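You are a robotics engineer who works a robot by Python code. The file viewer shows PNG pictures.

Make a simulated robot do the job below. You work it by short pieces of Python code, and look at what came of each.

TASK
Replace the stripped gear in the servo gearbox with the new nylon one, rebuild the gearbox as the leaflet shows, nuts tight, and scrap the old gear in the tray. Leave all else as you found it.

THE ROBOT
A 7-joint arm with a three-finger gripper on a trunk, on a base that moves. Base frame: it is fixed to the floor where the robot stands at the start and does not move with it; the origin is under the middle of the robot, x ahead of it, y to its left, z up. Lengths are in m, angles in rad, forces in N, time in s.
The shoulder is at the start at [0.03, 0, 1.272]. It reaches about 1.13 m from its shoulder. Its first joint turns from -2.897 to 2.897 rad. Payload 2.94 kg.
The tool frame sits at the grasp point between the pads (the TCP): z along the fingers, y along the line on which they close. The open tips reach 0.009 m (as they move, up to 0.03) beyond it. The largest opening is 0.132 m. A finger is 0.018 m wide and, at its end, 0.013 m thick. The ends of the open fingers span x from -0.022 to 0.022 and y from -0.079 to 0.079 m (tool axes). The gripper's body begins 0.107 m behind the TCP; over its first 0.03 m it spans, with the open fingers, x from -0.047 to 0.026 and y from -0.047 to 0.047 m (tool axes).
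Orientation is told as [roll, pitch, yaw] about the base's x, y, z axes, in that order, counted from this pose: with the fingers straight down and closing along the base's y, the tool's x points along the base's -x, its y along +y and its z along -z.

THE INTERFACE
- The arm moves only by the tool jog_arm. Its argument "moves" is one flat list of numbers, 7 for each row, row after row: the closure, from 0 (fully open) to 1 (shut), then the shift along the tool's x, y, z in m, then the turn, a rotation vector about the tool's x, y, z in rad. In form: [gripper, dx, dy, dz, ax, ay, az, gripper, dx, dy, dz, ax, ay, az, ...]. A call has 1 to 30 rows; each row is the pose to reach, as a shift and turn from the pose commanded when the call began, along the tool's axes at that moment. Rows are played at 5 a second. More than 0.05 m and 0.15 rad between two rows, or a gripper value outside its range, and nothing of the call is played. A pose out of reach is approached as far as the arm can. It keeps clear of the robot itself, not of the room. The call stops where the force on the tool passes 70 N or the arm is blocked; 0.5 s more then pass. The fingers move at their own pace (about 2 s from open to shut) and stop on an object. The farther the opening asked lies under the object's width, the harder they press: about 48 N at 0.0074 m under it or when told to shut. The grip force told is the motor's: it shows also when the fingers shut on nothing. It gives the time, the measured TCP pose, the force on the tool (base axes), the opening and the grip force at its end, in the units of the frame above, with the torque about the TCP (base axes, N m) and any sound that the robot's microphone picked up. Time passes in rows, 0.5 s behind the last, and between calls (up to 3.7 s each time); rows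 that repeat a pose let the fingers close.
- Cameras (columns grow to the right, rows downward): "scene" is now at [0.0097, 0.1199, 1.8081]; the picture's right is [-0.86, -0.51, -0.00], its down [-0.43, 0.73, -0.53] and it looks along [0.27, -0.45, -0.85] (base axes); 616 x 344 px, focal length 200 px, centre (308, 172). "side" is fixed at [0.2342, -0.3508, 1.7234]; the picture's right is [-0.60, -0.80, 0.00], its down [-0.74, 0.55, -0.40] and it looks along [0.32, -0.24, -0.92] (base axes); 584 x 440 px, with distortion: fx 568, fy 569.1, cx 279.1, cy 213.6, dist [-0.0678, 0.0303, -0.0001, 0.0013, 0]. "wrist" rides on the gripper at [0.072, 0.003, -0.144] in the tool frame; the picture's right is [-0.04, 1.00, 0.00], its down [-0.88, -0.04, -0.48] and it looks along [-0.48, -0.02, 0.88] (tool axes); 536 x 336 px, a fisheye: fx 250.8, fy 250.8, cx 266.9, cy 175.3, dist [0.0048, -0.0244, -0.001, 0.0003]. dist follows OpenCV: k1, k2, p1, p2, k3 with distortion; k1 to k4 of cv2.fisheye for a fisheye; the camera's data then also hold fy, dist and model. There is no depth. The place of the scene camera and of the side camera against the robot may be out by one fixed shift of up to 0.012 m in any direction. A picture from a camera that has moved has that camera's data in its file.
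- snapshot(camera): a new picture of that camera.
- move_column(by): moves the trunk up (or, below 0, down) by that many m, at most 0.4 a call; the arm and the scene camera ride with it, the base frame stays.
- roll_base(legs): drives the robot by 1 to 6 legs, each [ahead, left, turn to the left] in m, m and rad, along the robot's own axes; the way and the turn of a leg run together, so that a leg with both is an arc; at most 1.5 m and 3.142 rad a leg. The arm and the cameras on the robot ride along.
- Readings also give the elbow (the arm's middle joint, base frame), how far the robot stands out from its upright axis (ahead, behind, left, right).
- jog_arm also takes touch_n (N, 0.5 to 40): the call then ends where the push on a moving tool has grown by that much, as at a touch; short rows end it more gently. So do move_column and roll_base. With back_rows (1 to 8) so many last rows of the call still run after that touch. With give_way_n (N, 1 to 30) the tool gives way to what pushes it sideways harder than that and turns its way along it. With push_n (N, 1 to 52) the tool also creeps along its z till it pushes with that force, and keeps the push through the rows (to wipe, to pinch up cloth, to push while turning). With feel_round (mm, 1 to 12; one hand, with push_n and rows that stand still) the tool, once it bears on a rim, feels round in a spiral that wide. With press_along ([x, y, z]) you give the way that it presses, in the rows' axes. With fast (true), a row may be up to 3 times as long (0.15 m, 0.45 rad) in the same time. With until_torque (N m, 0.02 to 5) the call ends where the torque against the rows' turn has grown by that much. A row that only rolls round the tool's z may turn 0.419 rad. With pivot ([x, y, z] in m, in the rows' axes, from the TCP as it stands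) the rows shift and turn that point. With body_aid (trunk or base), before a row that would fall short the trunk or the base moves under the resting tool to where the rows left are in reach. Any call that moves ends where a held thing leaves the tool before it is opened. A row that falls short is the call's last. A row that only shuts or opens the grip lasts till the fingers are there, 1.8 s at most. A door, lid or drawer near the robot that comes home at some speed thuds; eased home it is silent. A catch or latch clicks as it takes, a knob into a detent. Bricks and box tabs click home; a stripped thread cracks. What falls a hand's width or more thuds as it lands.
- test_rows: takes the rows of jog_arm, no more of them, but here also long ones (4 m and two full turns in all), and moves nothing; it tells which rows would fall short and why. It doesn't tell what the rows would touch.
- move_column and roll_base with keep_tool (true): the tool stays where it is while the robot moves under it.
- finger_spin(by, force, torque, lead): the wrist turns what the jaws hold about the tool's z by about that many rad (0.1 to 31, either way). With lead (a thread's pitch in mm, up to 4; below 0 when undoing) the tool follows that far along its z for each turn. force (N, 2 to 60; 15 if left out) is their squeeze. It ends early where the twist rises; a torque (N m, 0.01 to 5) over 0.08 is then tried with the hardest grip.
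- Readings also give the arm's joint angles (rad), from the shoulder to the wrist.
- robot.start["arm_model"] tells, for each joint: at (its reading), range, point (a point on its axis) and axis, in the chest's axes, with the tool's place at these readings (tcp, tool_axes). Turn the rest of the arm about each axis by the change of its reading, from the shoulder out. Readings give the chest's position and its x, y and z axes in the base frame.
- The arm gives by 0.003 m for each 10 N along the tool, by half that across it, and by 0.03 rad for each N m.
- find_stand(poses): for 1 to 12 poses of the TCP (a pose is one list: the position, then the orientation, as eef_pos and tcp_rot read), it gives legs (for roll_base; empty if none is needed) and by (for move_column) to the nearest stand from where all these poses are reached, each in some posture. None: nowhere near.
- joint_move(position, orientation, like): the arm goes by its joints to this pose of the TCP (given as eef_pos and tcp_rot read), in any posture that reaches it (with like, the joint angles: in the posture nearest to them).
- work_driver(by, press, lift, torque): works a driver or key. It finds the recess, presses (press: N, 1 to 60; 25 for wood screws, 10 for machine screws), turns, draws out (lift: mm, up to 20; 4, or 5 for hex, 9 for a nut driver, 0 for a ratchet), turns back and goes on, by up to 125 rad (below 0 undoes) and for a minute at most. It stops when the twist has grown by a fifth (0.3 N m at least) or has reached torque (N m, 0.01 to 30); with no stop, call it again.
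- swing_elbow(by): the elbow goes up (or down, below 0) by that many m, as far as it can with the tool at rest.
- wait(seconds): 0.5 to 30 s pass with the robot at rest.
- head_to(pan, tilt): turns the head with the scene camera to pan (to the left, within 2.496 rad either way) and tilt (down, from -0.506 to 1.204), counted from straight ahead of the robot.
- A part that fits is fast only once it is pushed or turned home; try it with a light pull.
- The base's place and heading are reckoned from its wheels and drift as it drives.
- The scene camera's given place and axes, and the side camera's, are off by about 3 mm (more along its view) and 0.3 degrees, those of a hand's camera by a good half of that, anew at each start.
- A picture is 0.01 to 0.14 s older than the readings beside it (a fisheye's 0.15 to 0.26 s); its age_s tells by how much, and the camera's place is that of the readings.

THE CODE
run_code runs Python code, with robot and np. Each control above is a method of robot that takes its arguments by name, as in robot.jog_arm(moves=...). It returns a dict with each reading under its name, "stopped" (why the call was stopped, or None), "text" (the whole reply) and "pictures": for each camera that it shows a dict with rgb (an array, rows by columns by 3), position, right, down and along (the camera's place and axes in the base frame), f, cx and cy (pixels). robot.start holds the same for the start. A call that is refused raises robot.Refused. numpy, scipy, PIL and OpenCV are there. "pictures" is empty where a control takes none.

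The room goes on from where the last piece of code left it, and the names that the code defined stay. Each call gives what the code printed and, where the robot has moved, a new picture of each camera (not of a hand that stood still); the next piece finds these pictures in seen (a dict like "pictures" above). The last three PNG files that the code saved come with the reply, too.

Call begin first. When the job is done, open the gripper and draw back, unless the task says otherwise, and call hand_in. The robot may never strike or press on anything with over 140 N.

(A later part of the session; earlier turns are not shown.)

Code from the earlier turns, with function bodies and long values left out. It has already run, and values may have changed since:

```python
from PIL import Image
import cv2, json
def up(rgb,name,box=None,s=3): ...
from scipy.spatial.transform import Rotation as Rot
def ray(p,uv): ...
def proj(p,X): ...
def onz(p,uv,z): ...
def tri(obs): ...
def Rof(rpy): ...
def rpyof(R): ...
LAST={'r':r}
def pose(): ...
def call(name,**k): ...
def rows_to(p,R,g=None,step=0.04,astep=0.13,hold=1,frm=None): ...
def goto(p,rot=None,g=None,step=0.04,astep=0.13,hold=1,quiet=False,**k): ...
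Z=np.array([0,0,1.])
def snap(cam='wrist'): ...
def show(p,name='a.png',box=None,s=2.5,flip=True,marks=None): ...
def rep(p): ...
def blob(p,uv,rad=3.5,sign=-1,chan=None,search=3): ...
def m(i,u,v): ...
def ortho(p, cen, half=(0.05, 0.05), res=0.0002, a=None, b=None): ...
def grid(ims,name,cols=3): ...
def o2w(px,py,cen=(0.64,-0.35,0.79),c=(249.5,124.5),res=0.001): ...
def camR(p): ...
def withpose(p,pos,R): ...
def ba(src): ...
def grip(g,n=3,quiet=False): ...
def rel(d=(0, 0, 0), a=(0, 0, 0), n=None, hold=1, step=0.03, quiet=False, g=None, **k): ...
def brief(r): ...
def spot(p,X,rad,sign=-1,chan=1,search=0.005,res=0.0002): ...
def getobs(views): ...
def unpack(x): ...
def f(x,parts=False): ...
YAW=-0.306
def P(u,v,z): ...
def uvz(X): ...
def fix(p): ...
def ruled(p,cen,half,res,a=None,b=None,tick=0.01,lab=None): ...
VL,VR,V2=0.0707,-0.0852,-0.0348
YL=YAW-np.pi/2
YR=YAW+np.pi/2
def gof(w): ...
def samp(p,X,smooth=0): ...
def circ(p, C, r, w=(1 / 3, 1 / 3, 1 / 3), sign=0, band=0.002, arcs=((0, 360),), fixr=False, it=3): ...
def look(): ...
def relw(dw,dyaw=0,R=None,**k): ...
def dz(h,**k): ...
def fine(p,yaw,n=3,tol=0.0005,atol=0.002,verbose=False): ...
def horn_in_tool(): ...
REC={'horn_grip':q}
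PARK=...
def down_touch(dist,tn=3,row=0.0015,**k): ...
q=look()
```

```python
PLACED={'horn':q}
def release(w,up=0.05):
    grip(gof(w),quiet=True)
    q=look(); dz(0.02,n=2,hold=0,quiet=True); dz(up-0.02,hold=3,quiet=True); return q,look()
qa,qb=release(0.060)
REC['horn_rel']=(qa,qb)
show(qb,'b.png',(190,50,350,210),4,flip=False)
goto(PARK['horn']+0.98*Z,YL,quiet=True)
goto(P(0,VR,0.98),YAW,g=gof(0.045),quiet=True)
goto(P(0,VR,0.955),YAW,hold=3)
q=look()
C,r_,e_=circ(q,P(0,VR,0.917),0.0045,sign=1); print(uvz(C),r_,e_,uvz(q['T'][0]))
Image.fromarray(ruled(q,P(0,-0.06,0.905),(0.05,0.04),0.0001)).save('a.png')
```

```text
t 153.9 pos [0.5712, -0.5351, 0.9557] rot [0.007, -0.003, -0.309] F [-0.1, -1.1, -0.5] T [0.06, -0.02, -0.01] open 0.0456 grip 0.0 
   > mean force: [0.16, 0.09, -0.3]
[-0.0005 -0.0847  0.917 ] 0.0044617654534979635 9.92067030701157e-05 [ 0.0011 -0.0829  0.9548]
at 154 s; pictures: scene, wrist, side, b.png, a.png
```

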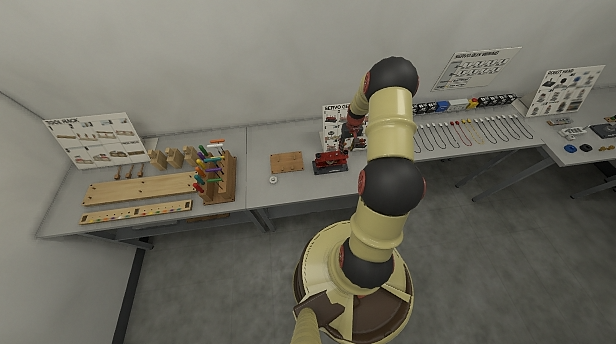

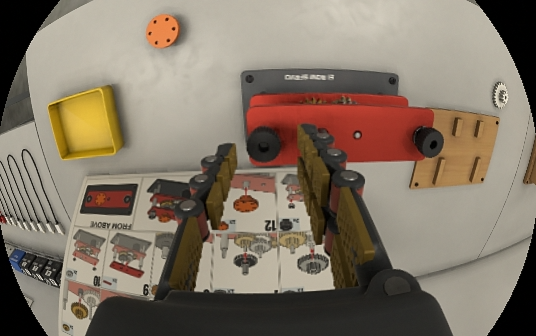

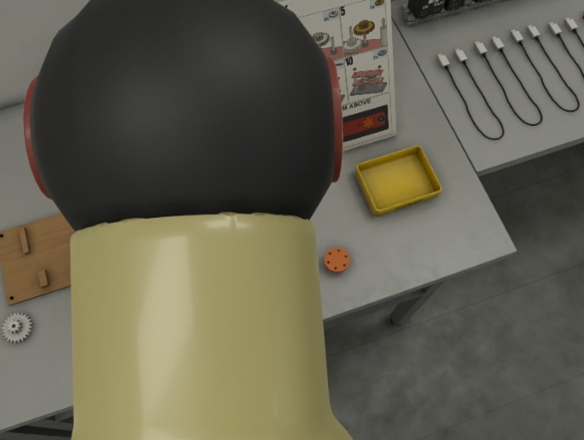

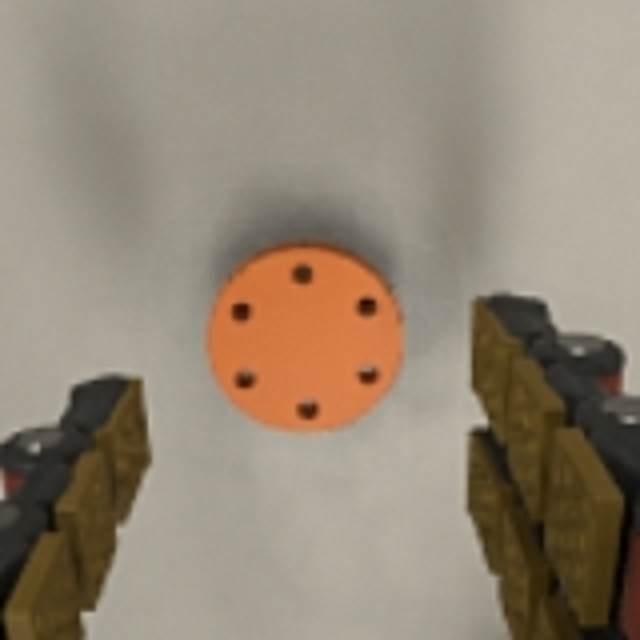

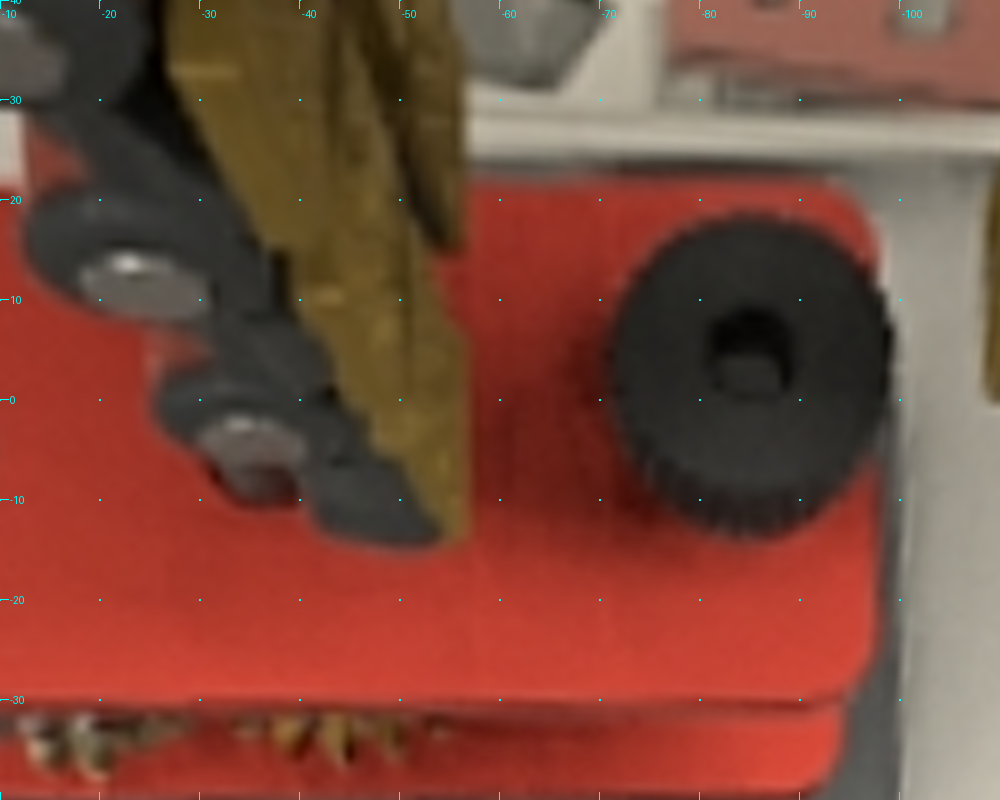

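```python
def align(q,C,z,yaw,off=(0,0),**k):
    t,Rt=q['T']; R=Rof([0,0,yaw]); tgt=np.array([C[0],C[1],z])-R@np.array([off[0],off[1],0])
    k.setdefault('hold',2); k.setdefault('quiet',True)
    return rel(Rt.T@(tgt-t),Rot.from_matrix(Rt.T@R).as_rotvec(),**k)
def nut_meas(q,C,z=0.917):
    C=np.array([C[0],C[1],z]); C,r_,e_=circ(q,C,0.0045,sign=1,band=0.003)
    t,Rt=q['T']; print('nut',uvz(C)*1000,round(r_*1000,2),round(e_*1000,2),'in tool',Rt.T@(C-t)*1000,'tilt',rpyof(Rt)[:2]*1000); return C
align(q,C,0.950,YAW)
q=look(); C=nut_meas(q,C)
align(q,C,0.932,YAW,step=0.005,touch_n=6)
q=look(); C=nut_meas(q,C)
r=grip(gof(0.030),quiet=True); r=grip(1.0)
q=look(); C=nut_meas(q,C); REC['nutR_grip']=q
for i in range(4):
    r=rel((0,0,0),(0,0,-0.05),hold=2)
show(look(),'a.png',(190,70,350,230),5,flip=False)
```

```text
nut [  1.3244 -85.1706 917.    ] 4.62 0.12 in tool [-0.5701  0.3877 34.3896] tilt [-1.3043 -1.1732]
nut [  0.8133 -84.5943 917.    ] 4.61 0.11 in tool [-0.2139  1.408  15.733 ] tilt [-1.2478  0.0608]
t 158.7 pos [0.5706, -0.5369, 0.9312] rot [-0.001, 0.001, -0.308] F [0.2, -0.2, 0.2] T [-0.03, 0.02, 0.04] open 0.0268 grip 47.5 
   > mean force: [0.01, -0.48, -0.08]
nut [  0.3813 -84.2636 917.    ] 4.94 0.13 in tool [ 0.195   0.7581 15.0658] tilt [-1.8225  1.6647]
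t 159.4 pos [0.5706, -0.5369, 0.9312] rot [-0.001, 0.002, -0.258] F [2.6, 1.0, -0.4] T [-0.06, -0.03, -0.14] open 0.0268 grip 47.9 
   > mean force: [1.68, 0.62, 0.29]
t 160.1 pos [0.5706, -0.5369, 0.9312] rot [-0.001, 0.002, -0.203] F [-1.3, -0.5, 0.7] T [-0.06, 0.01, -0.12] open 0.0268 grip 47.4 
   > mean force: [-0.29, -0.6, -0.14]
t 160.8 pos [0.5706, -0.5369, 0.9312] rot [-0.001, 0.002, -0.16] F [0.6, -3.0, 0.2] T [-0.01, -0.04, -0.1] open 0.0268 grip 48.1 
   > mean force: [-0.06, -2.52, -0.14]
t 161.5 pos [0.5706, -0.5369, 0.9312] rot [0.0, 0.001, -0.106] F [-1.7, 1.1, 2.6] T [-0.06, 0.0, -0.08] open 0.0268 grip 48.1 
   > mean force: [0.21, 0.45, 1.84]
at 162 s; pictures: scene, wrist, side, a.png
```

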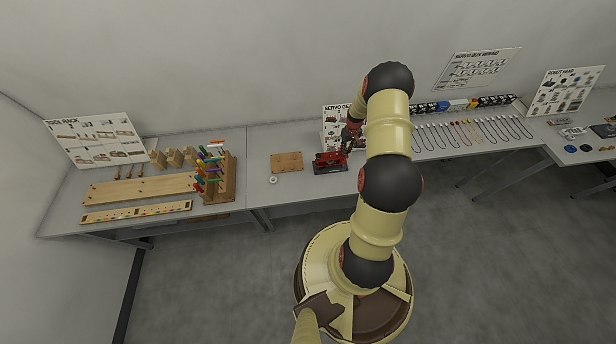

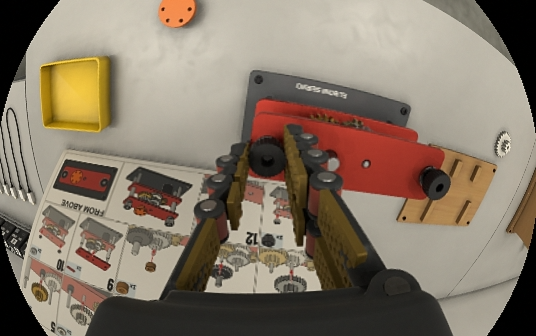

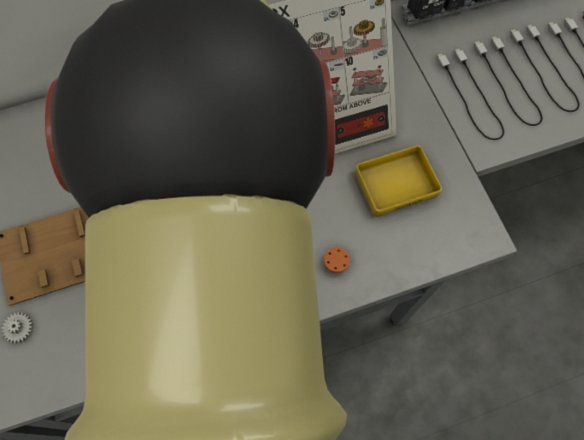

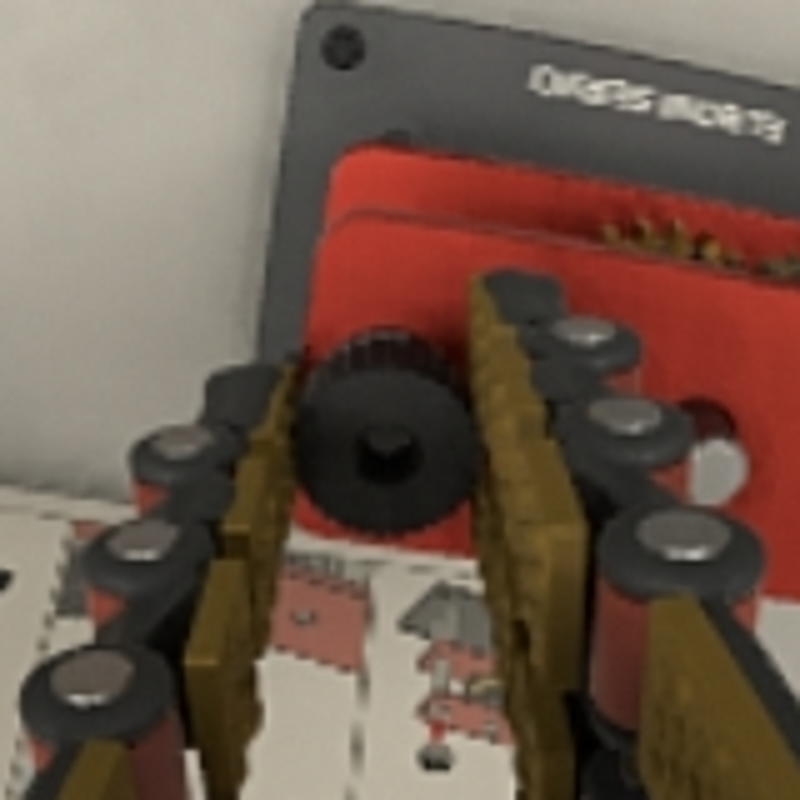

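```python
r=rel((0,0,-0.0001),(0,0,-0.5),hold=2)
r=call('finger_spin',by=-12.57,force=15,torque=0.3,lead=-1.25); print(r['text'])
q=look(); show(q,'a.png',(190,70,350,230),5,flip=False)
```

```text
t 162.8 pos [0.5707, -0.5367, 0.9313] rot [-0.001, 0.002, 0.393] F [-0.3, 3.3, 3.9] T [-0.03, -0.04, -0.09] open 0.0268 grip 47.8 
   > mean force: [0.51, 2.33, 2.66]
t: 219.1
eef_pos: [0.5703, -0.5367, 0.9345]
tcp_rot: [-0.009, -0.008, 0.399]
force: [0.1, -0.1, -0.4]
mean force: [0.43, 0.29, -0.21]
ft_torque: [-0.04, -0.02, 0.03]
opening: 0.0405
finger_force: 0.2
joint angles: [0.564, 0.541, 0.634, 1.4, 0.005, 0.552, -0.972]
elbow: [0.3453, -0.395, 1.5317]
trunk travel left (down, up): [-0.356, 0.184]
robot x, y, heading: [0.0293, -0.2123, -0.0]
stands out: [0.604, 0.281, 0.27, 0.383]
chest position: [0.037, -0.2155, 1.2916]
chest axes: [[1.0, -0.0042, -0.0048], [0.0042, 1.0, 0.0018], [0.0048, -0.0018, 1.0]]
head pan, tilt: [-0.449, 1.049]
fingers rolled: -12.566
strokes: 6
at 219 s; pictures: scene, wrist, side, a.png
```

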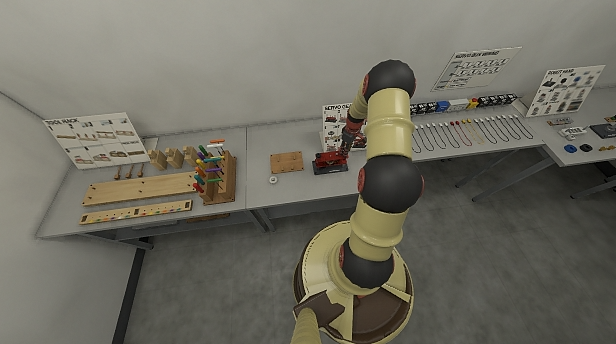

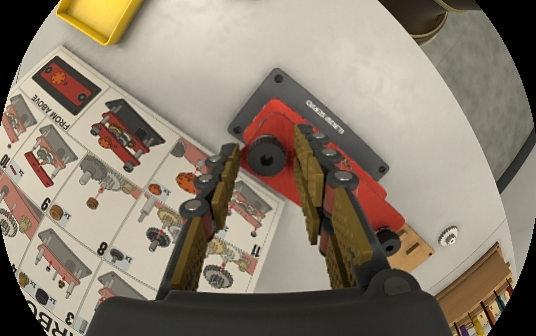

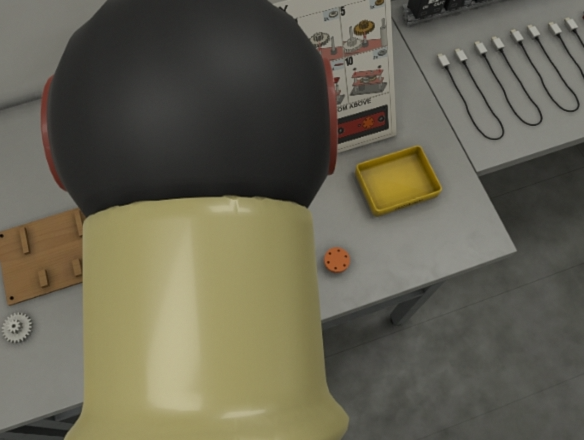

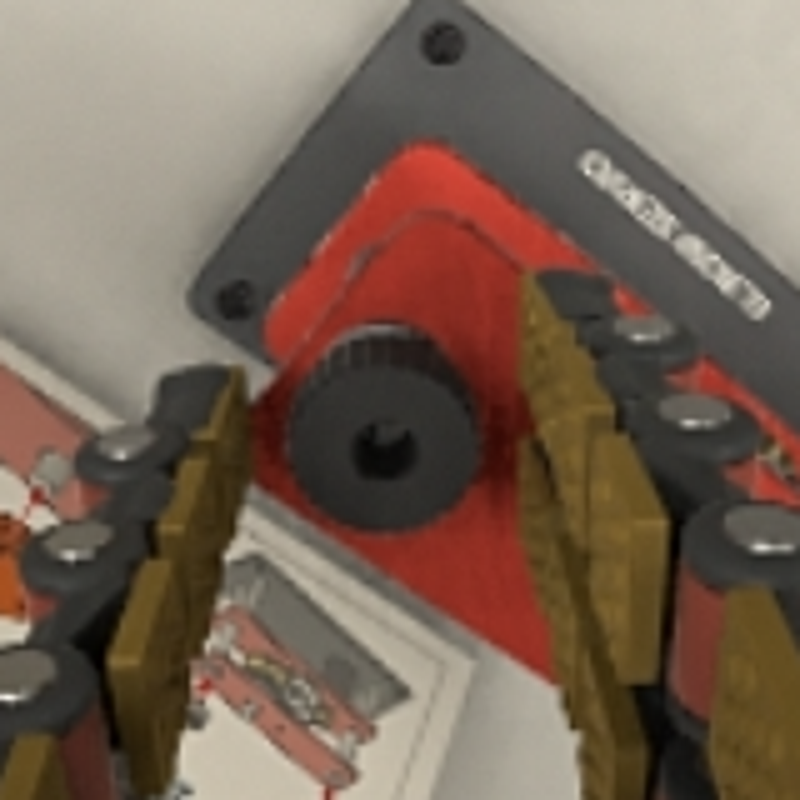

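```python
C=nut_meas(q,P(0,VR,0),0.9198)
align(q,C,0.9345,YAW+0.7)
q=look(); C=nut_meas(q,C,0.9198)
r=call('finger_spin',by=-25,force=15,torque=0.3,lead=-1.25); brief(r)
q=look(); show(q,'a.png',(190,70,350,230),5,flip=False)
```

```text
nut [ -0.3585 -84.9132 919.8   ] 4.62 0.08 in tool [ 0.7379  0.2762 14.9888] tilt [-8.4208 -8.36  ]
nut [ -0.1981 -84.8054 919.8   ] 4.7 0.14 in tool [ 0.1222  0.1903 15.1711] tilt [-0.5084 -1.6356]
t 275.1 pos [0.5695, -0.5366, 0.9422] rot [-0.002, 0.002, 1.969] F [0.3, -0.2, 0.0] T [0.02, -0.03, 0.02] open 0.0271 grip 48.2 STOP
   > fingers rolled: -14.137
   > strokes: 6
   > stopped: it has come off its thread and is still held
at 275 s; pictures: scene, wrist, side, a.png
```

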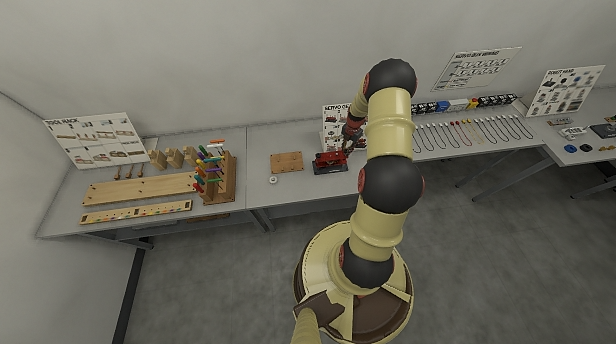

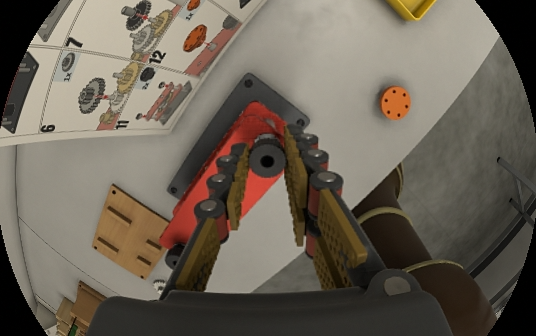

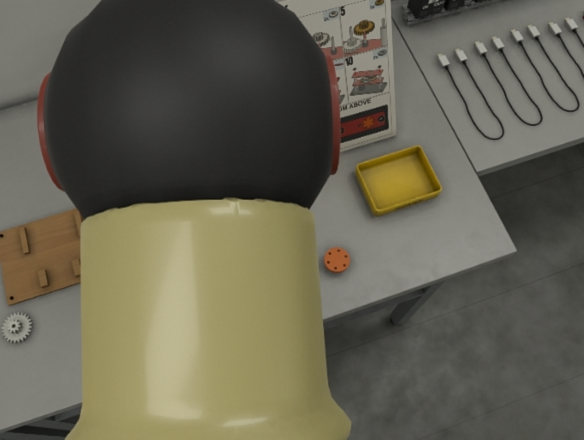

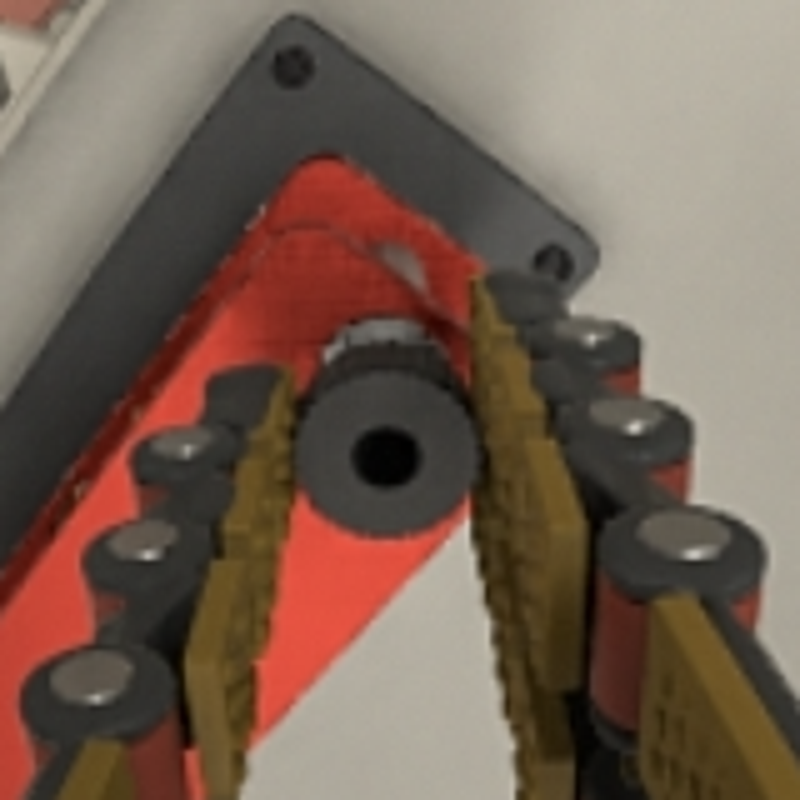

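```python
REC['nutR_off']=q
r=dz(0.015,n=5); r=dz(0.03,n=2,quiet=True)
goto(PARK['nutR']+0.98*Z,YAW,quiet=True,astep=0.12)
goto(PARK['nutR']+0.826*Z,YAW,step=0.03,hold=2)
r=down_touch(0.02)
q=look(); print(uvz(q['T'][0])); PLACED['nutR']=q
if r['stopped'] and q['T'][0][2]<0.818:
    qa,qb=release(0.045); REC['nutR_rel']=(qa,qb)
    grid([cv2.resize(x['rgb'][70:230,190:350],None,fx=3,fy=3,interpolation=cv2.INTER_CUBIC) for x in (q,qa,qb)],'a.png')
```

```text
t 276.4 pos [0.57, -0.538, 0.9585] rot [-0.002, 0.0, 1.969] F [-0.8, 0.6, -1.2] T [0.0, -0.01, 0.03] open 0.0271 grip 47.7 
t 283.5 pos [0.4447, -0.5498, 0.8258] rot [0.0, -0.002, -0.302] F [-0.8, 0.3, -0.8] T [-0.03, 0.03, 0.0] open 0.0272 grip 48.3 
   > mean force: [0.34, -0.19, -0.93]
t 286.0 pos [0.4444, -0.5496, 0.8146] rot [0.0, 0.0, -0.302] F [0.2, 0.1, 0.5] T [0.02, 0.01, -0.03] open 0.0272 grip 47.8 STOP
   > stopped in row 10: the force on the tool changed by as much as was asked; the commanded pose now lies on the row's line, as far along as the tool got
[-0.1151 -0.1354  0.8135]
at 290 s; pictures: scene, wrist, side, a.png
```

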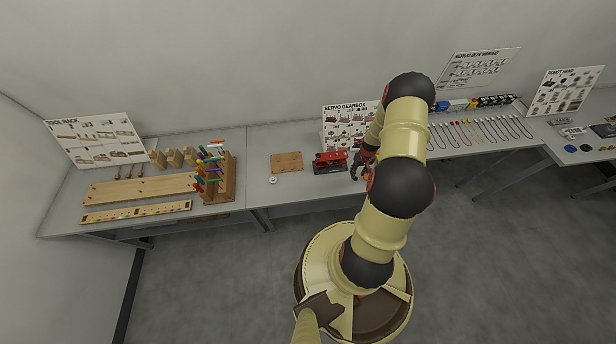

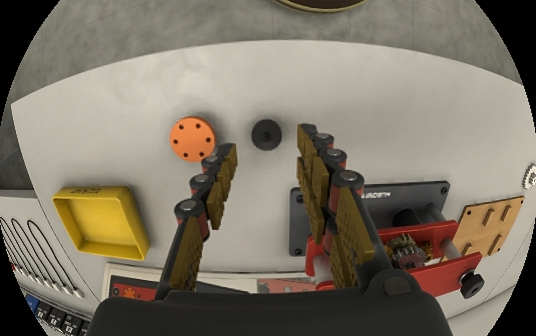

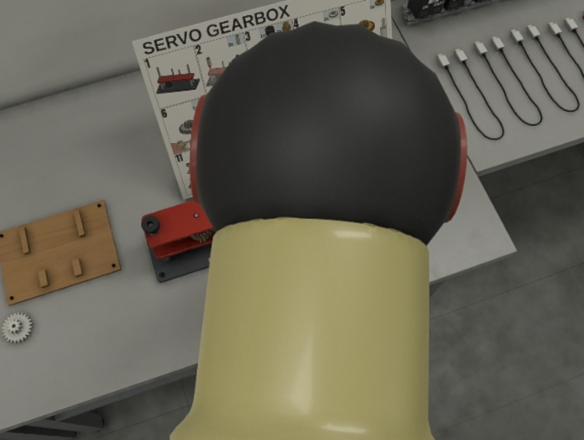

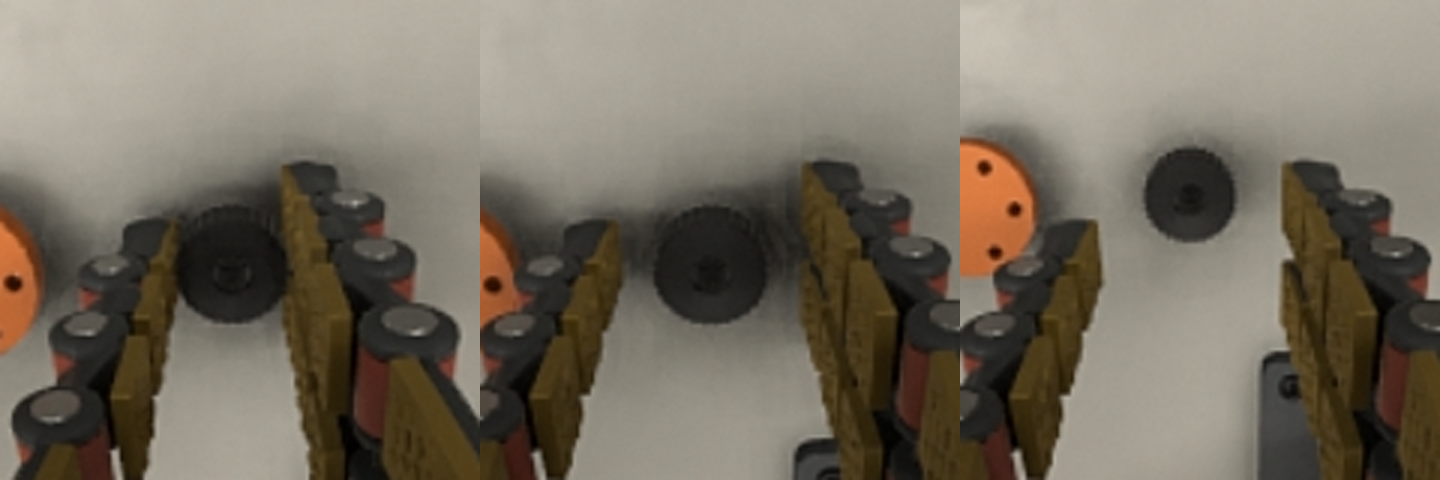

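```python
goto(PARK['nutR']+0.98*Z,YAW,quiet=True)
goto(P(0,VL,0.98),YAW,g=gof(0.045),quiet=True)
goto(P(0,VL,0.955),YAW,hold=3,quiet=True)
q=look(); C=nut_meas(q,P(0,VL,0))
align(q,C,0.950,YAW)
q=look(); C=nut_meas(q,C)
align(q,C,0.932,YAW,step=0.005,touch_n=6)
q=look(); C=nut_meas(q,C)
r=grip(gof(0.030),quiet=True); r=grip(1.0)
q=look(); C=nut_meas(q,C); REC['nutL_grip']=q
for i in range(3):
    r=rel((0,0,0),(0,0,-0.04),hold=2)
r=rel((0,0,-0.0001),(0,0,-0.5),hold=2)
show(look(),'a.png',(190,70,350,230),4,flip=False)
```

```text
nut [  0.8195  72.5971 917.    ] 4.5 0.16 in tool [ 0.2489  0.3506 38.8179] tilt [-1.7303  0.6215]
nut [  0.6335  71.3307 917.    ] 4.44 0.16 in tool [ 0.3049 -0.1266 32.567 ] tilt [-1.667   1.0409]
nut [ -0.2883  71.0274 917.    ] 4.53 0.12 in tool [-0.4626  0.422  15.1692] tilt [-2.2357  2.0831]
t 299.9 pos [0.6158, -0.3882, 0.9317] rot [-0.004, -0.005, -0.31] F [2.7, -1.8, -0.5] T [-0.05, 0.05, 0.04] open 0.0271 grip 48.1 
   > mean force: [0.92, -0.54, -0.05]
nut [ -1.166   71.4273 917.    ] 5.04 0.18 in tool [ 0.5481  0.8787 13.8457] tilt [-3.9771 -4.8084]
t 300.6 pos [0.6158, -0.3882, 0.9317] rot [-0.003, -0.005, -0.273] F [2.2, -1.3, 0.6] T [0.02, -0.04, -0.15] open 0.0271 grip 47.9 
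   > mean force: [3.33, -0.7, 0.03]
t 301.3 pos [0.6158, -0.3883, 0.9317] rot [-0.002, -0.003, -0.23] F [3.9, 0.0, 0.7] T [-0.03, -0.05, -0.11] open 0.0271 grip 48.1 
   > mean force: [2.7, -0.72, 0.2]
t 302.1 pos [0.6158, -0.3883, 0.9317] rot [-0.002, -0.005, -0.193] F [3.8, -0.4, -0.2] T [0.01, -0.02, -0.15] open 0.0271 grip 48.3 
   > mean force: [2.84, -0.9, -0.17]
t 303.3 pos [0.6159, -0.3884, 0.9318] rot [-0.001, -0.005, 0.308] F [2.8, -0.6, -0.5] T [-0.04, 0.01, -0.1] open 0.0271 grip 48.0 
   > mean force: [2.91, -0.94, -0.22]
at 303 s; pictures: scene, wrist, side, a.png
```

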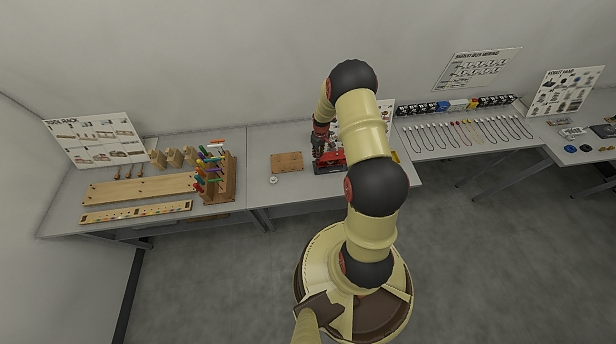

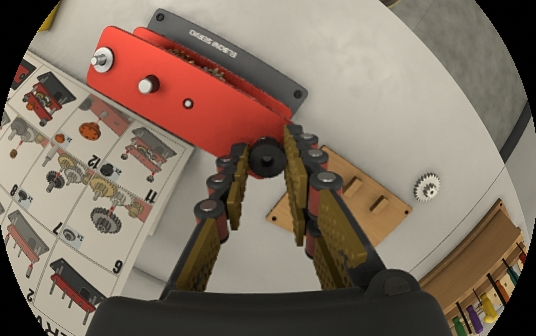

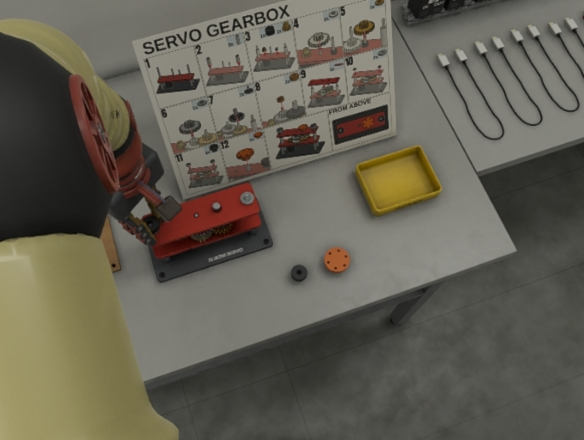

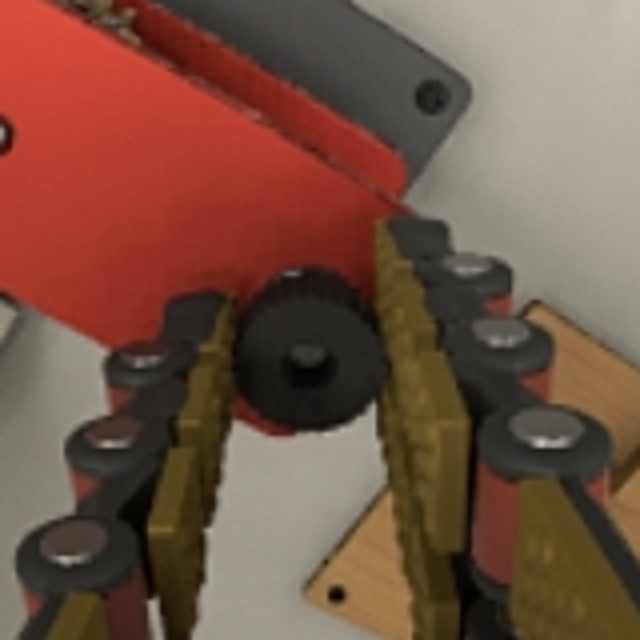

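```python
r=call('finger_spin',by=-31,force=15,torque=0.3,lead=-1.25); brief(r)
q=look(); show(q,'a.png',(190,70,350,230),4,flip=False); REC['nutL_off']=q
```

```text
t 375.4 pos [0.6163, -0.387, 0.9371] rot [0.005, -0.012, 2.243] F [-0.5, -0.8, 0.4] T [-0.02, -0.03, -0.02] open 0.0394 grip 0.1 
   > mean force: [-0.16, 0.01, -0.28]
   > fingers rolled: -17.628
   > strokes: 7
at 375 s; pictures: scene, wrist, side, a.png
```

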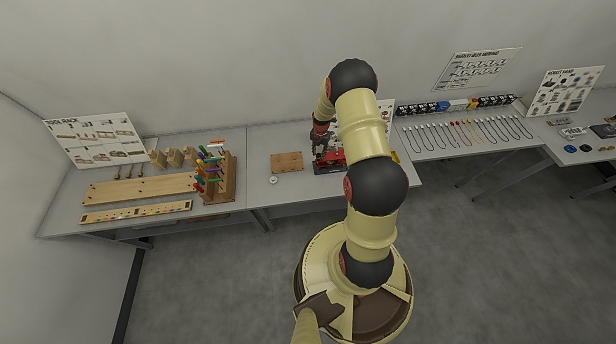

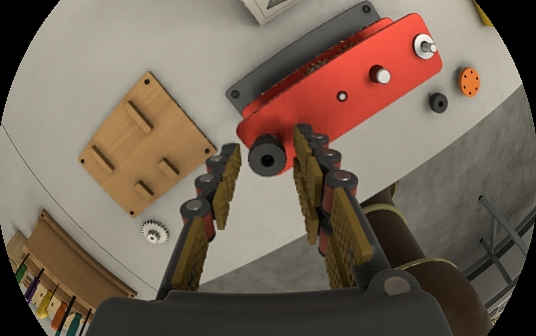

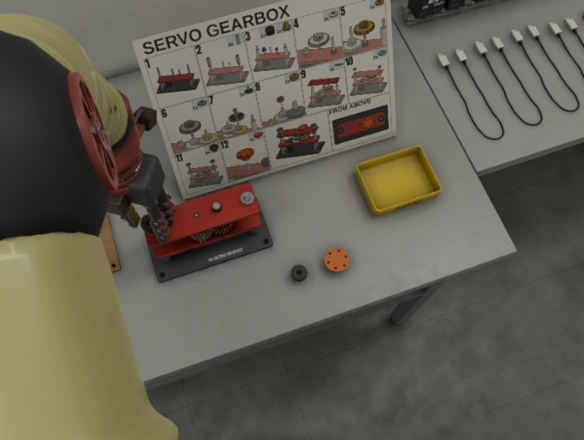

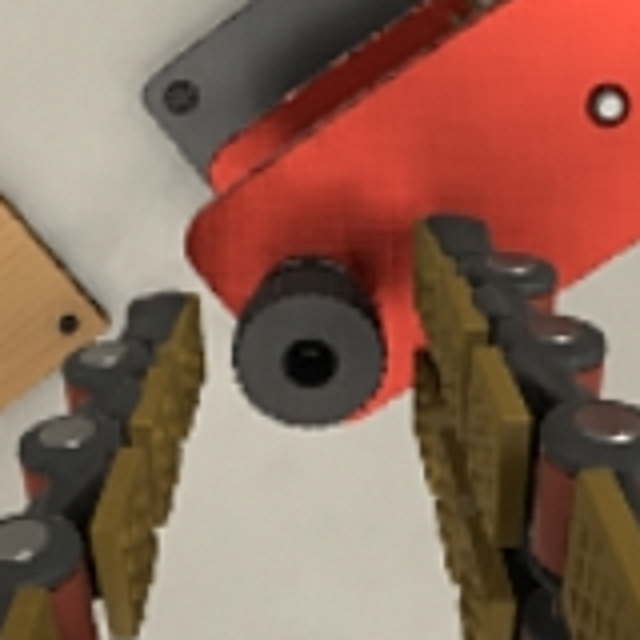

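```python
C=nut_meas(q,P(0,VL,0),0.9207)
align(q,C,0.9360,YAW+0.6)
q=look(); C=nut_meas(q,C,0.9207)
r=call('finger_spin',by=-15,force=15,torque=0.3,lead=-1.25); brief(r)
q=look(); show(q,'a.png',(190,70,350,230),4,flip=False); REC['nutL_off']=q
```

```text
nut [ -1.2482  71.2879 920.7   ] 4.83 0.09 in tool [-0.2819  0.6361 15.9282] tilt [  5.3331 -12.9169]
nut [ -0.293   71.7818 920.7   ] 4.68 0.2 in tool [ 1.447   0.877  14.2466] tilt [ -0.9857 -11.0114]
t 423.9 pos [0.6168, -0.3867, 0.9426] rot [-0.003, -0.008, 2.222] F [0.1, 0.8, -0.6] T [-0.02, -0.05, 0.01] open 0.0275 grip 48.1 STOP
   > fingers rolled: -11.345
   > strokes: 5
   > stopped: it has come off its thread and is still held
at 424 s; pictures: scene, wrist, side, a.png
```

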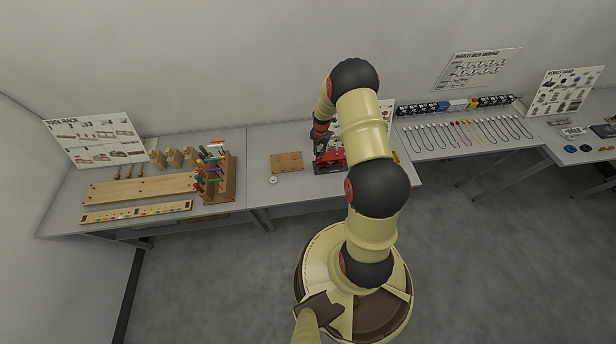

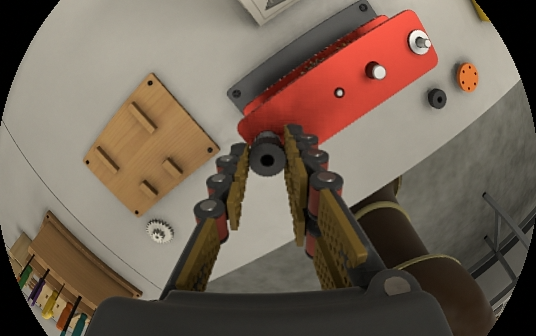

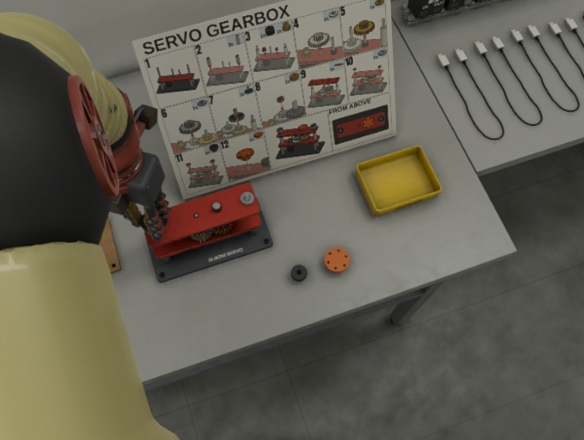

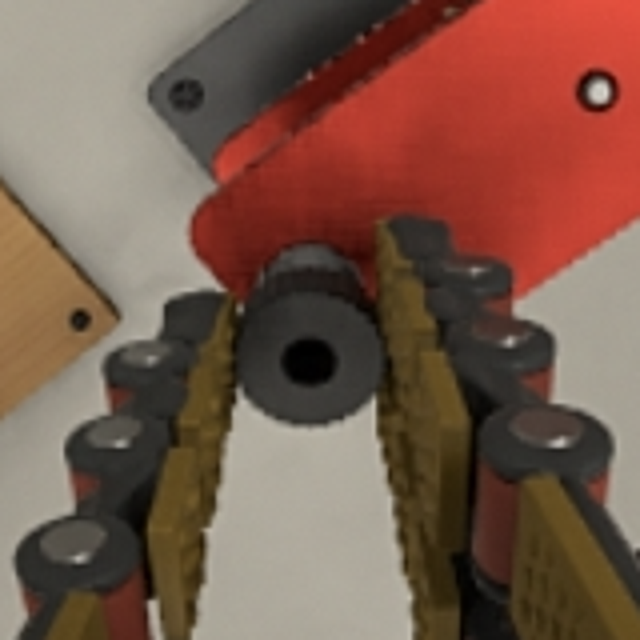

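```python
r=dz(0.015,n=5); r=dz(0.03,n=2,quiet=True)
goto(PARK['nutL']+0.98*Z,YAW,quiet=True,astep=0.12)
goto(PARK['nutL']+0.826*Z,YAW,step=0.03,hold=2)
r=down_touch(0.02)
q=look(); print(uvz(q['T'][0])); PLACED['nutL']=q
if r['stopped'] and q['T'][0][2]<0.818:
    qa,qb=release(0.045); REC['nutL_rel']=(qa,qb)
    goto(PARK['nutL']+0.97*Z,YAW,quiet=True)
    TOP=[]
    for pos,yw in [(P(0,-0.008,0.955),YAW),(P(0,-0.02,0.945),YR),(P(0,0.0,0.945),YL)]:
        goto(pos,yw,g=gof(0.09),hold=4,quiet=True); TOP.append(look())
    Image.fromarray(np.concatenate([ruled(x,P(0,-0.008,0.896),(0.11,0.03),0.00015) for x in TOP],0)).save('a.png')
```

```text
t 425.4 pos [0.6157, -0.387, 0.957] rot [-0.003, -0.008, 2.222] F [0.1, 0.8, -0.8] T [-0.01, -0.03, -0.01] open 0.0275 grip 47.5 
t 433.4 pos [0.4636, -0.492, 0.8261] rot [-0.001, -0.001, -0.308] F [-0.2, -0.1, 0.9] T [0.02, 0.0, -0.03] open 0.0275 grip 47.6 
   > mean force: [-0.28, -0.18, -1.01]
t 435.9 pos [0.4636, -0.4949, 0.8128] rot [0.001, -0.001, -0.308] F [-0.5, -0.1, 0.5] T [-0.03, 0.0, 0.0] open 0.0275 grip 47.6 STOP
   > stopped in row 10: the force on the tool changed by as much as was asked; the commanded pose now lies on the row's line, as far along as the tool got
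[-0.1144 -0.0772  0.8138]
at 450 s; pictures: scene, wrist, side, a.png
```

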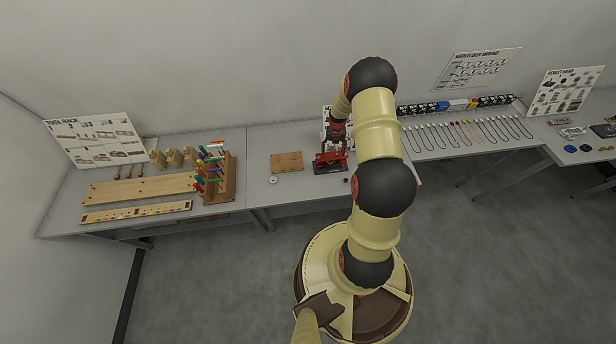

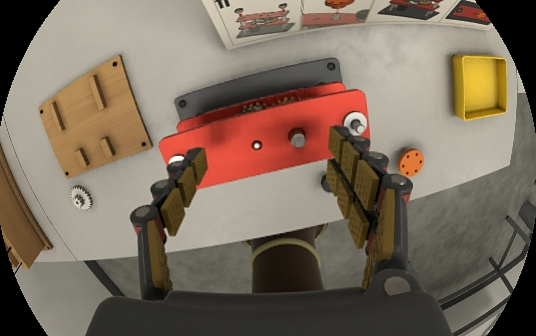

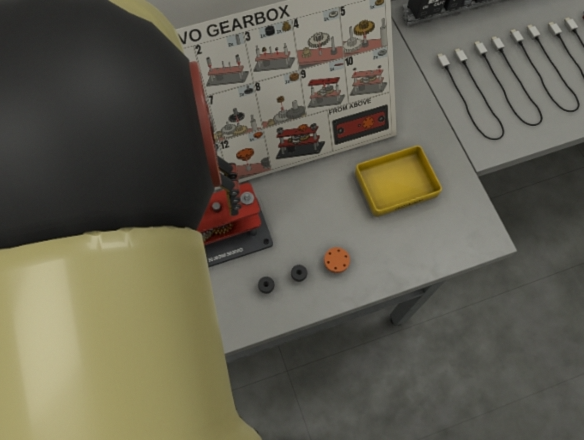

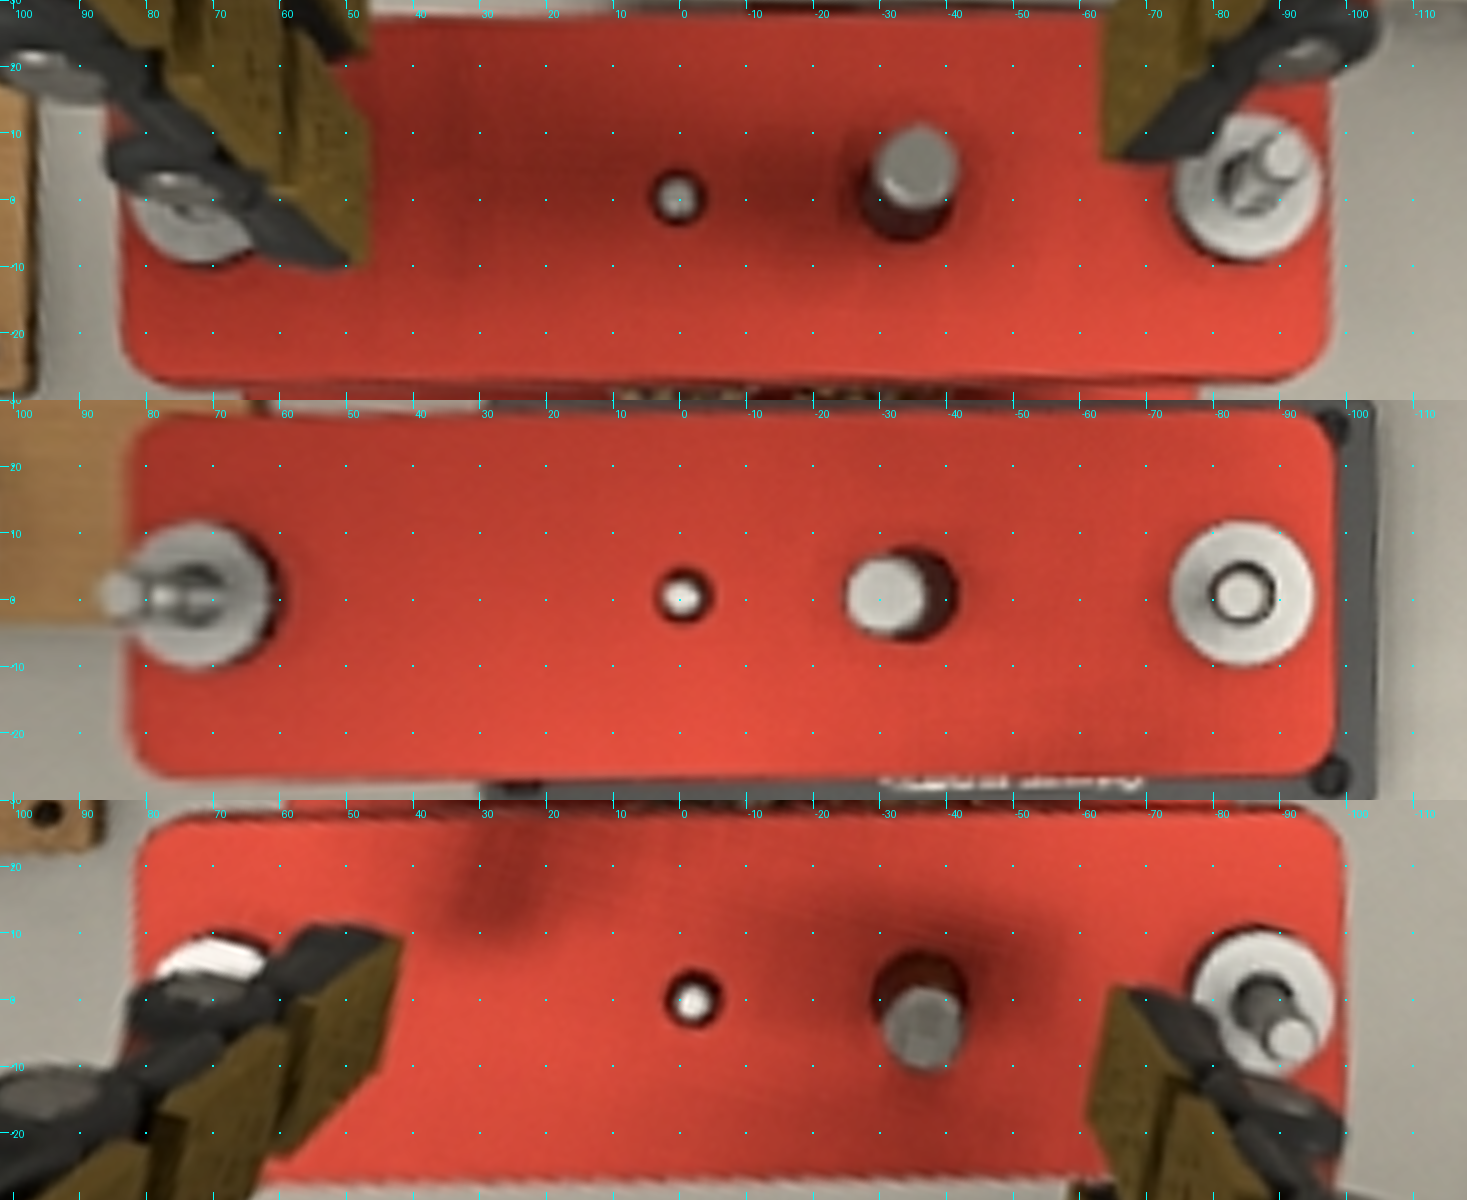

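```python
brief(LAST['r']); print(LAST['r']['joint angles'])
def yawnow():
    y=rpyof(pose()[1])[2]; return YAW+((y-YAW+np.pi)%(2*np.pi)-np.pi)
_goto=goto
def goto(p,rot=None,**k):
    if rot is not None and np.ndim(rot)==0 and abs(rot-yawnow())>2.6:
        kk=dict(k); kk['quiet']=True; kk['hold']=0
        _goto((pose()[0]+np.array(p))/2,(rot+yawnow())/2,**kk)
    return _goto(p,rot,**k)
r=_goto(P(0,0,0.97),YR); print(r['joint angles'])
r=goto(P(0,VR,0.96),YL,g=gof(0.036)); print(r['joint angles'])
r=goto(P(0,VR,0.945),YL,hold=3)
q=look()
def wmeas(q,C,z=0.897):
    C=np.array([C[0],C[1],z]); C,r_,e_=circ(q,C,0.011,w=(0,.5,.5),sign=-1,band=0.003)
    t,Rt=q['T']; print('washer',uvz(C)*1000,round(r_*1000,2),round(e_*1000,2),'in tool',Rt.T@(C-t)*1000,'tilt',rpyof(Rt)[:2]*1000); return C
C=wmeas(q,P(0,VR,0))
Image.fromarray(ruled(q,P(0,VR,0.897),(0.03,0.03),0.0001,tick=0.005)).save('a.png')
```

```text
t 450.0 pos [0.5927, -0.4636, 0.9454] rot [0.027, 0.009, 2.638] F [-0.7, -0.5, -0.3] T [-0.03, 0.0, 0.0] open 0.0904 grip 0.1 
   > out of reach, approached as far as the arm can: row 12 (row 12: joint 7 at its end (1 is at the shoulder); short by 0.001 m and 0.14 rad)
[0.426, 0.487, 0.66, 1.435, -0.049, 0.55, -3.026]
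t 452.6 pos [0.5936, -0.4565, 0.9694] rot [0.002, 0.002, 1.259] F [-0.4, -0.5, -0.2] T [0.0, 0.0, 0.03] open 0.0904 grip 0.1 
[0.422, 0.447, 0.651, 1.449, 0.0, 0.592, -1.684]
t 459.0 pos [0.5703, -0.5375, 0.9594] rot [-0.002, 0.003, -1.878] F [0.1, 0.0, 0.4] T [-0.01, 0.05, 0.0] open 0.0361 grip 0.0 
[0.565, 0.503, 0.632, 1.396, 0.005, 0.609, 1.304]
t 459.9 pos [0.5683, -0.5361, 0.9434] rot [-0.002, 0.003, -1.876] F [-0.1, 0.2, -0.2] T [0.01, 0.01, -0.02] open 0.0361 grip 0.1 
   > mean force: [0.13, -0.38, -0.24]
washer [ -0.2219 -85.4287 897.    ] 10.69 0.12 in tool [-0.5481  1.3971 46.5619] tilt [-2.4357  2.7089]
at 460 s; pictures: scene, wrist, side, a.png
```

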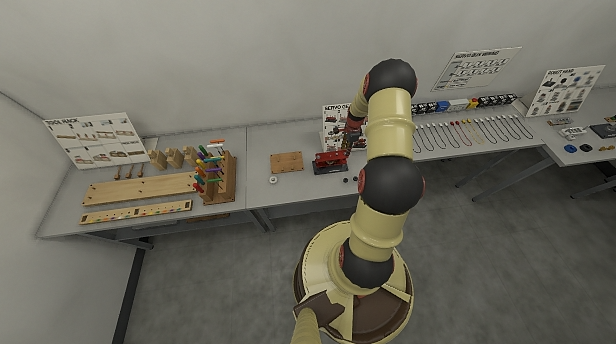

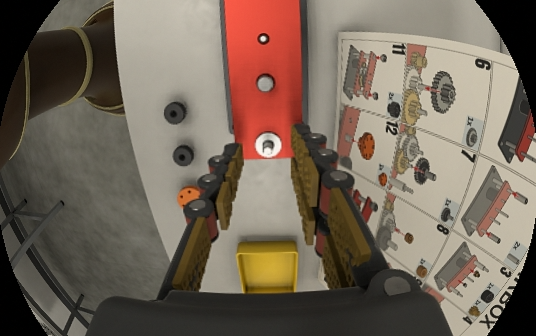

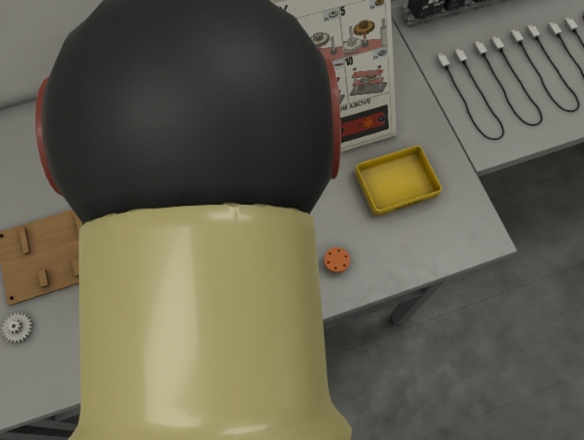

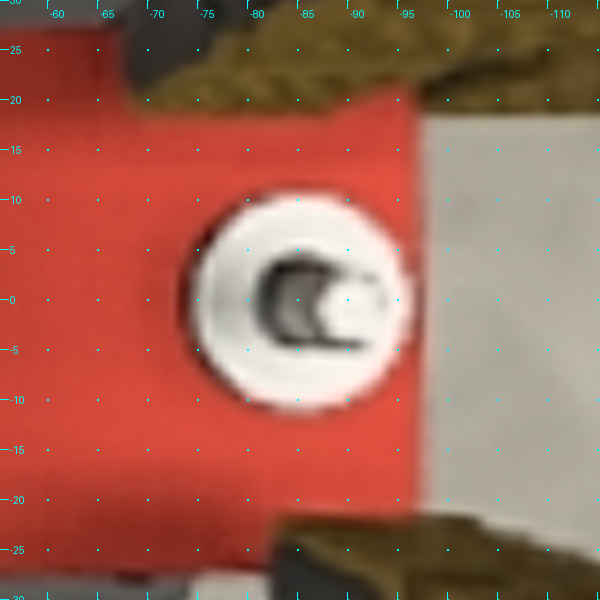

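```python
grip(gof(0.029),quiet=True)
align(q,C,0.932,YL,step=0.005)
q=look(); C=wmeas(q,C)
align(q,C,0.929,YL)
r=down_touch(0.009,tn=2,row=0.001)
q=look(); C=wmeas(q,C); print(uvz(q['T'][0]))
r=call('wait',seconds=0.6); brief(r)
show(q,'a.png',(210,90,330,210),6,flip=False)
```

```text
washer [ -0.9101 -85.3655 897.    ] 10.7 0.08 in tool [-0.4109 -0.2144 34.6548] tilt [-0.3051 -4.0382]
t 465.6 pos [0.5708, -0.5386, 0.9252] rot [0.0, -0.005, -1.878] F [0.3, -0.3, 0.2] T [0.02, -0.06, 0.02] open 0.0294 grip 0.0 STOP
   > stopped in row 8: the force on the tool changed by as much as was asked; the commanded pose now lies on the row's line, as far along as the tool got
washer [  0.6414 -85.845  897.    ] 10.77 0.12 in tool [ 0.6897  0.051  27.8617] tilt [-0.5158 -4.0653]
[ 0.0006 -0.0864  0.9249]
t 466.2 pos [0.5708, -0.5384, 0.9252] rot [0.0, -0.005, -1.878] F [1.4, 0.7, 0.0] T [0.01, 0.0, 0.0] open 0.0294 grip 0.1 
   > mean force: [0.06, -0.35, -0.2]
at 466 s; pictures: scene, wrist, side, a.png
```

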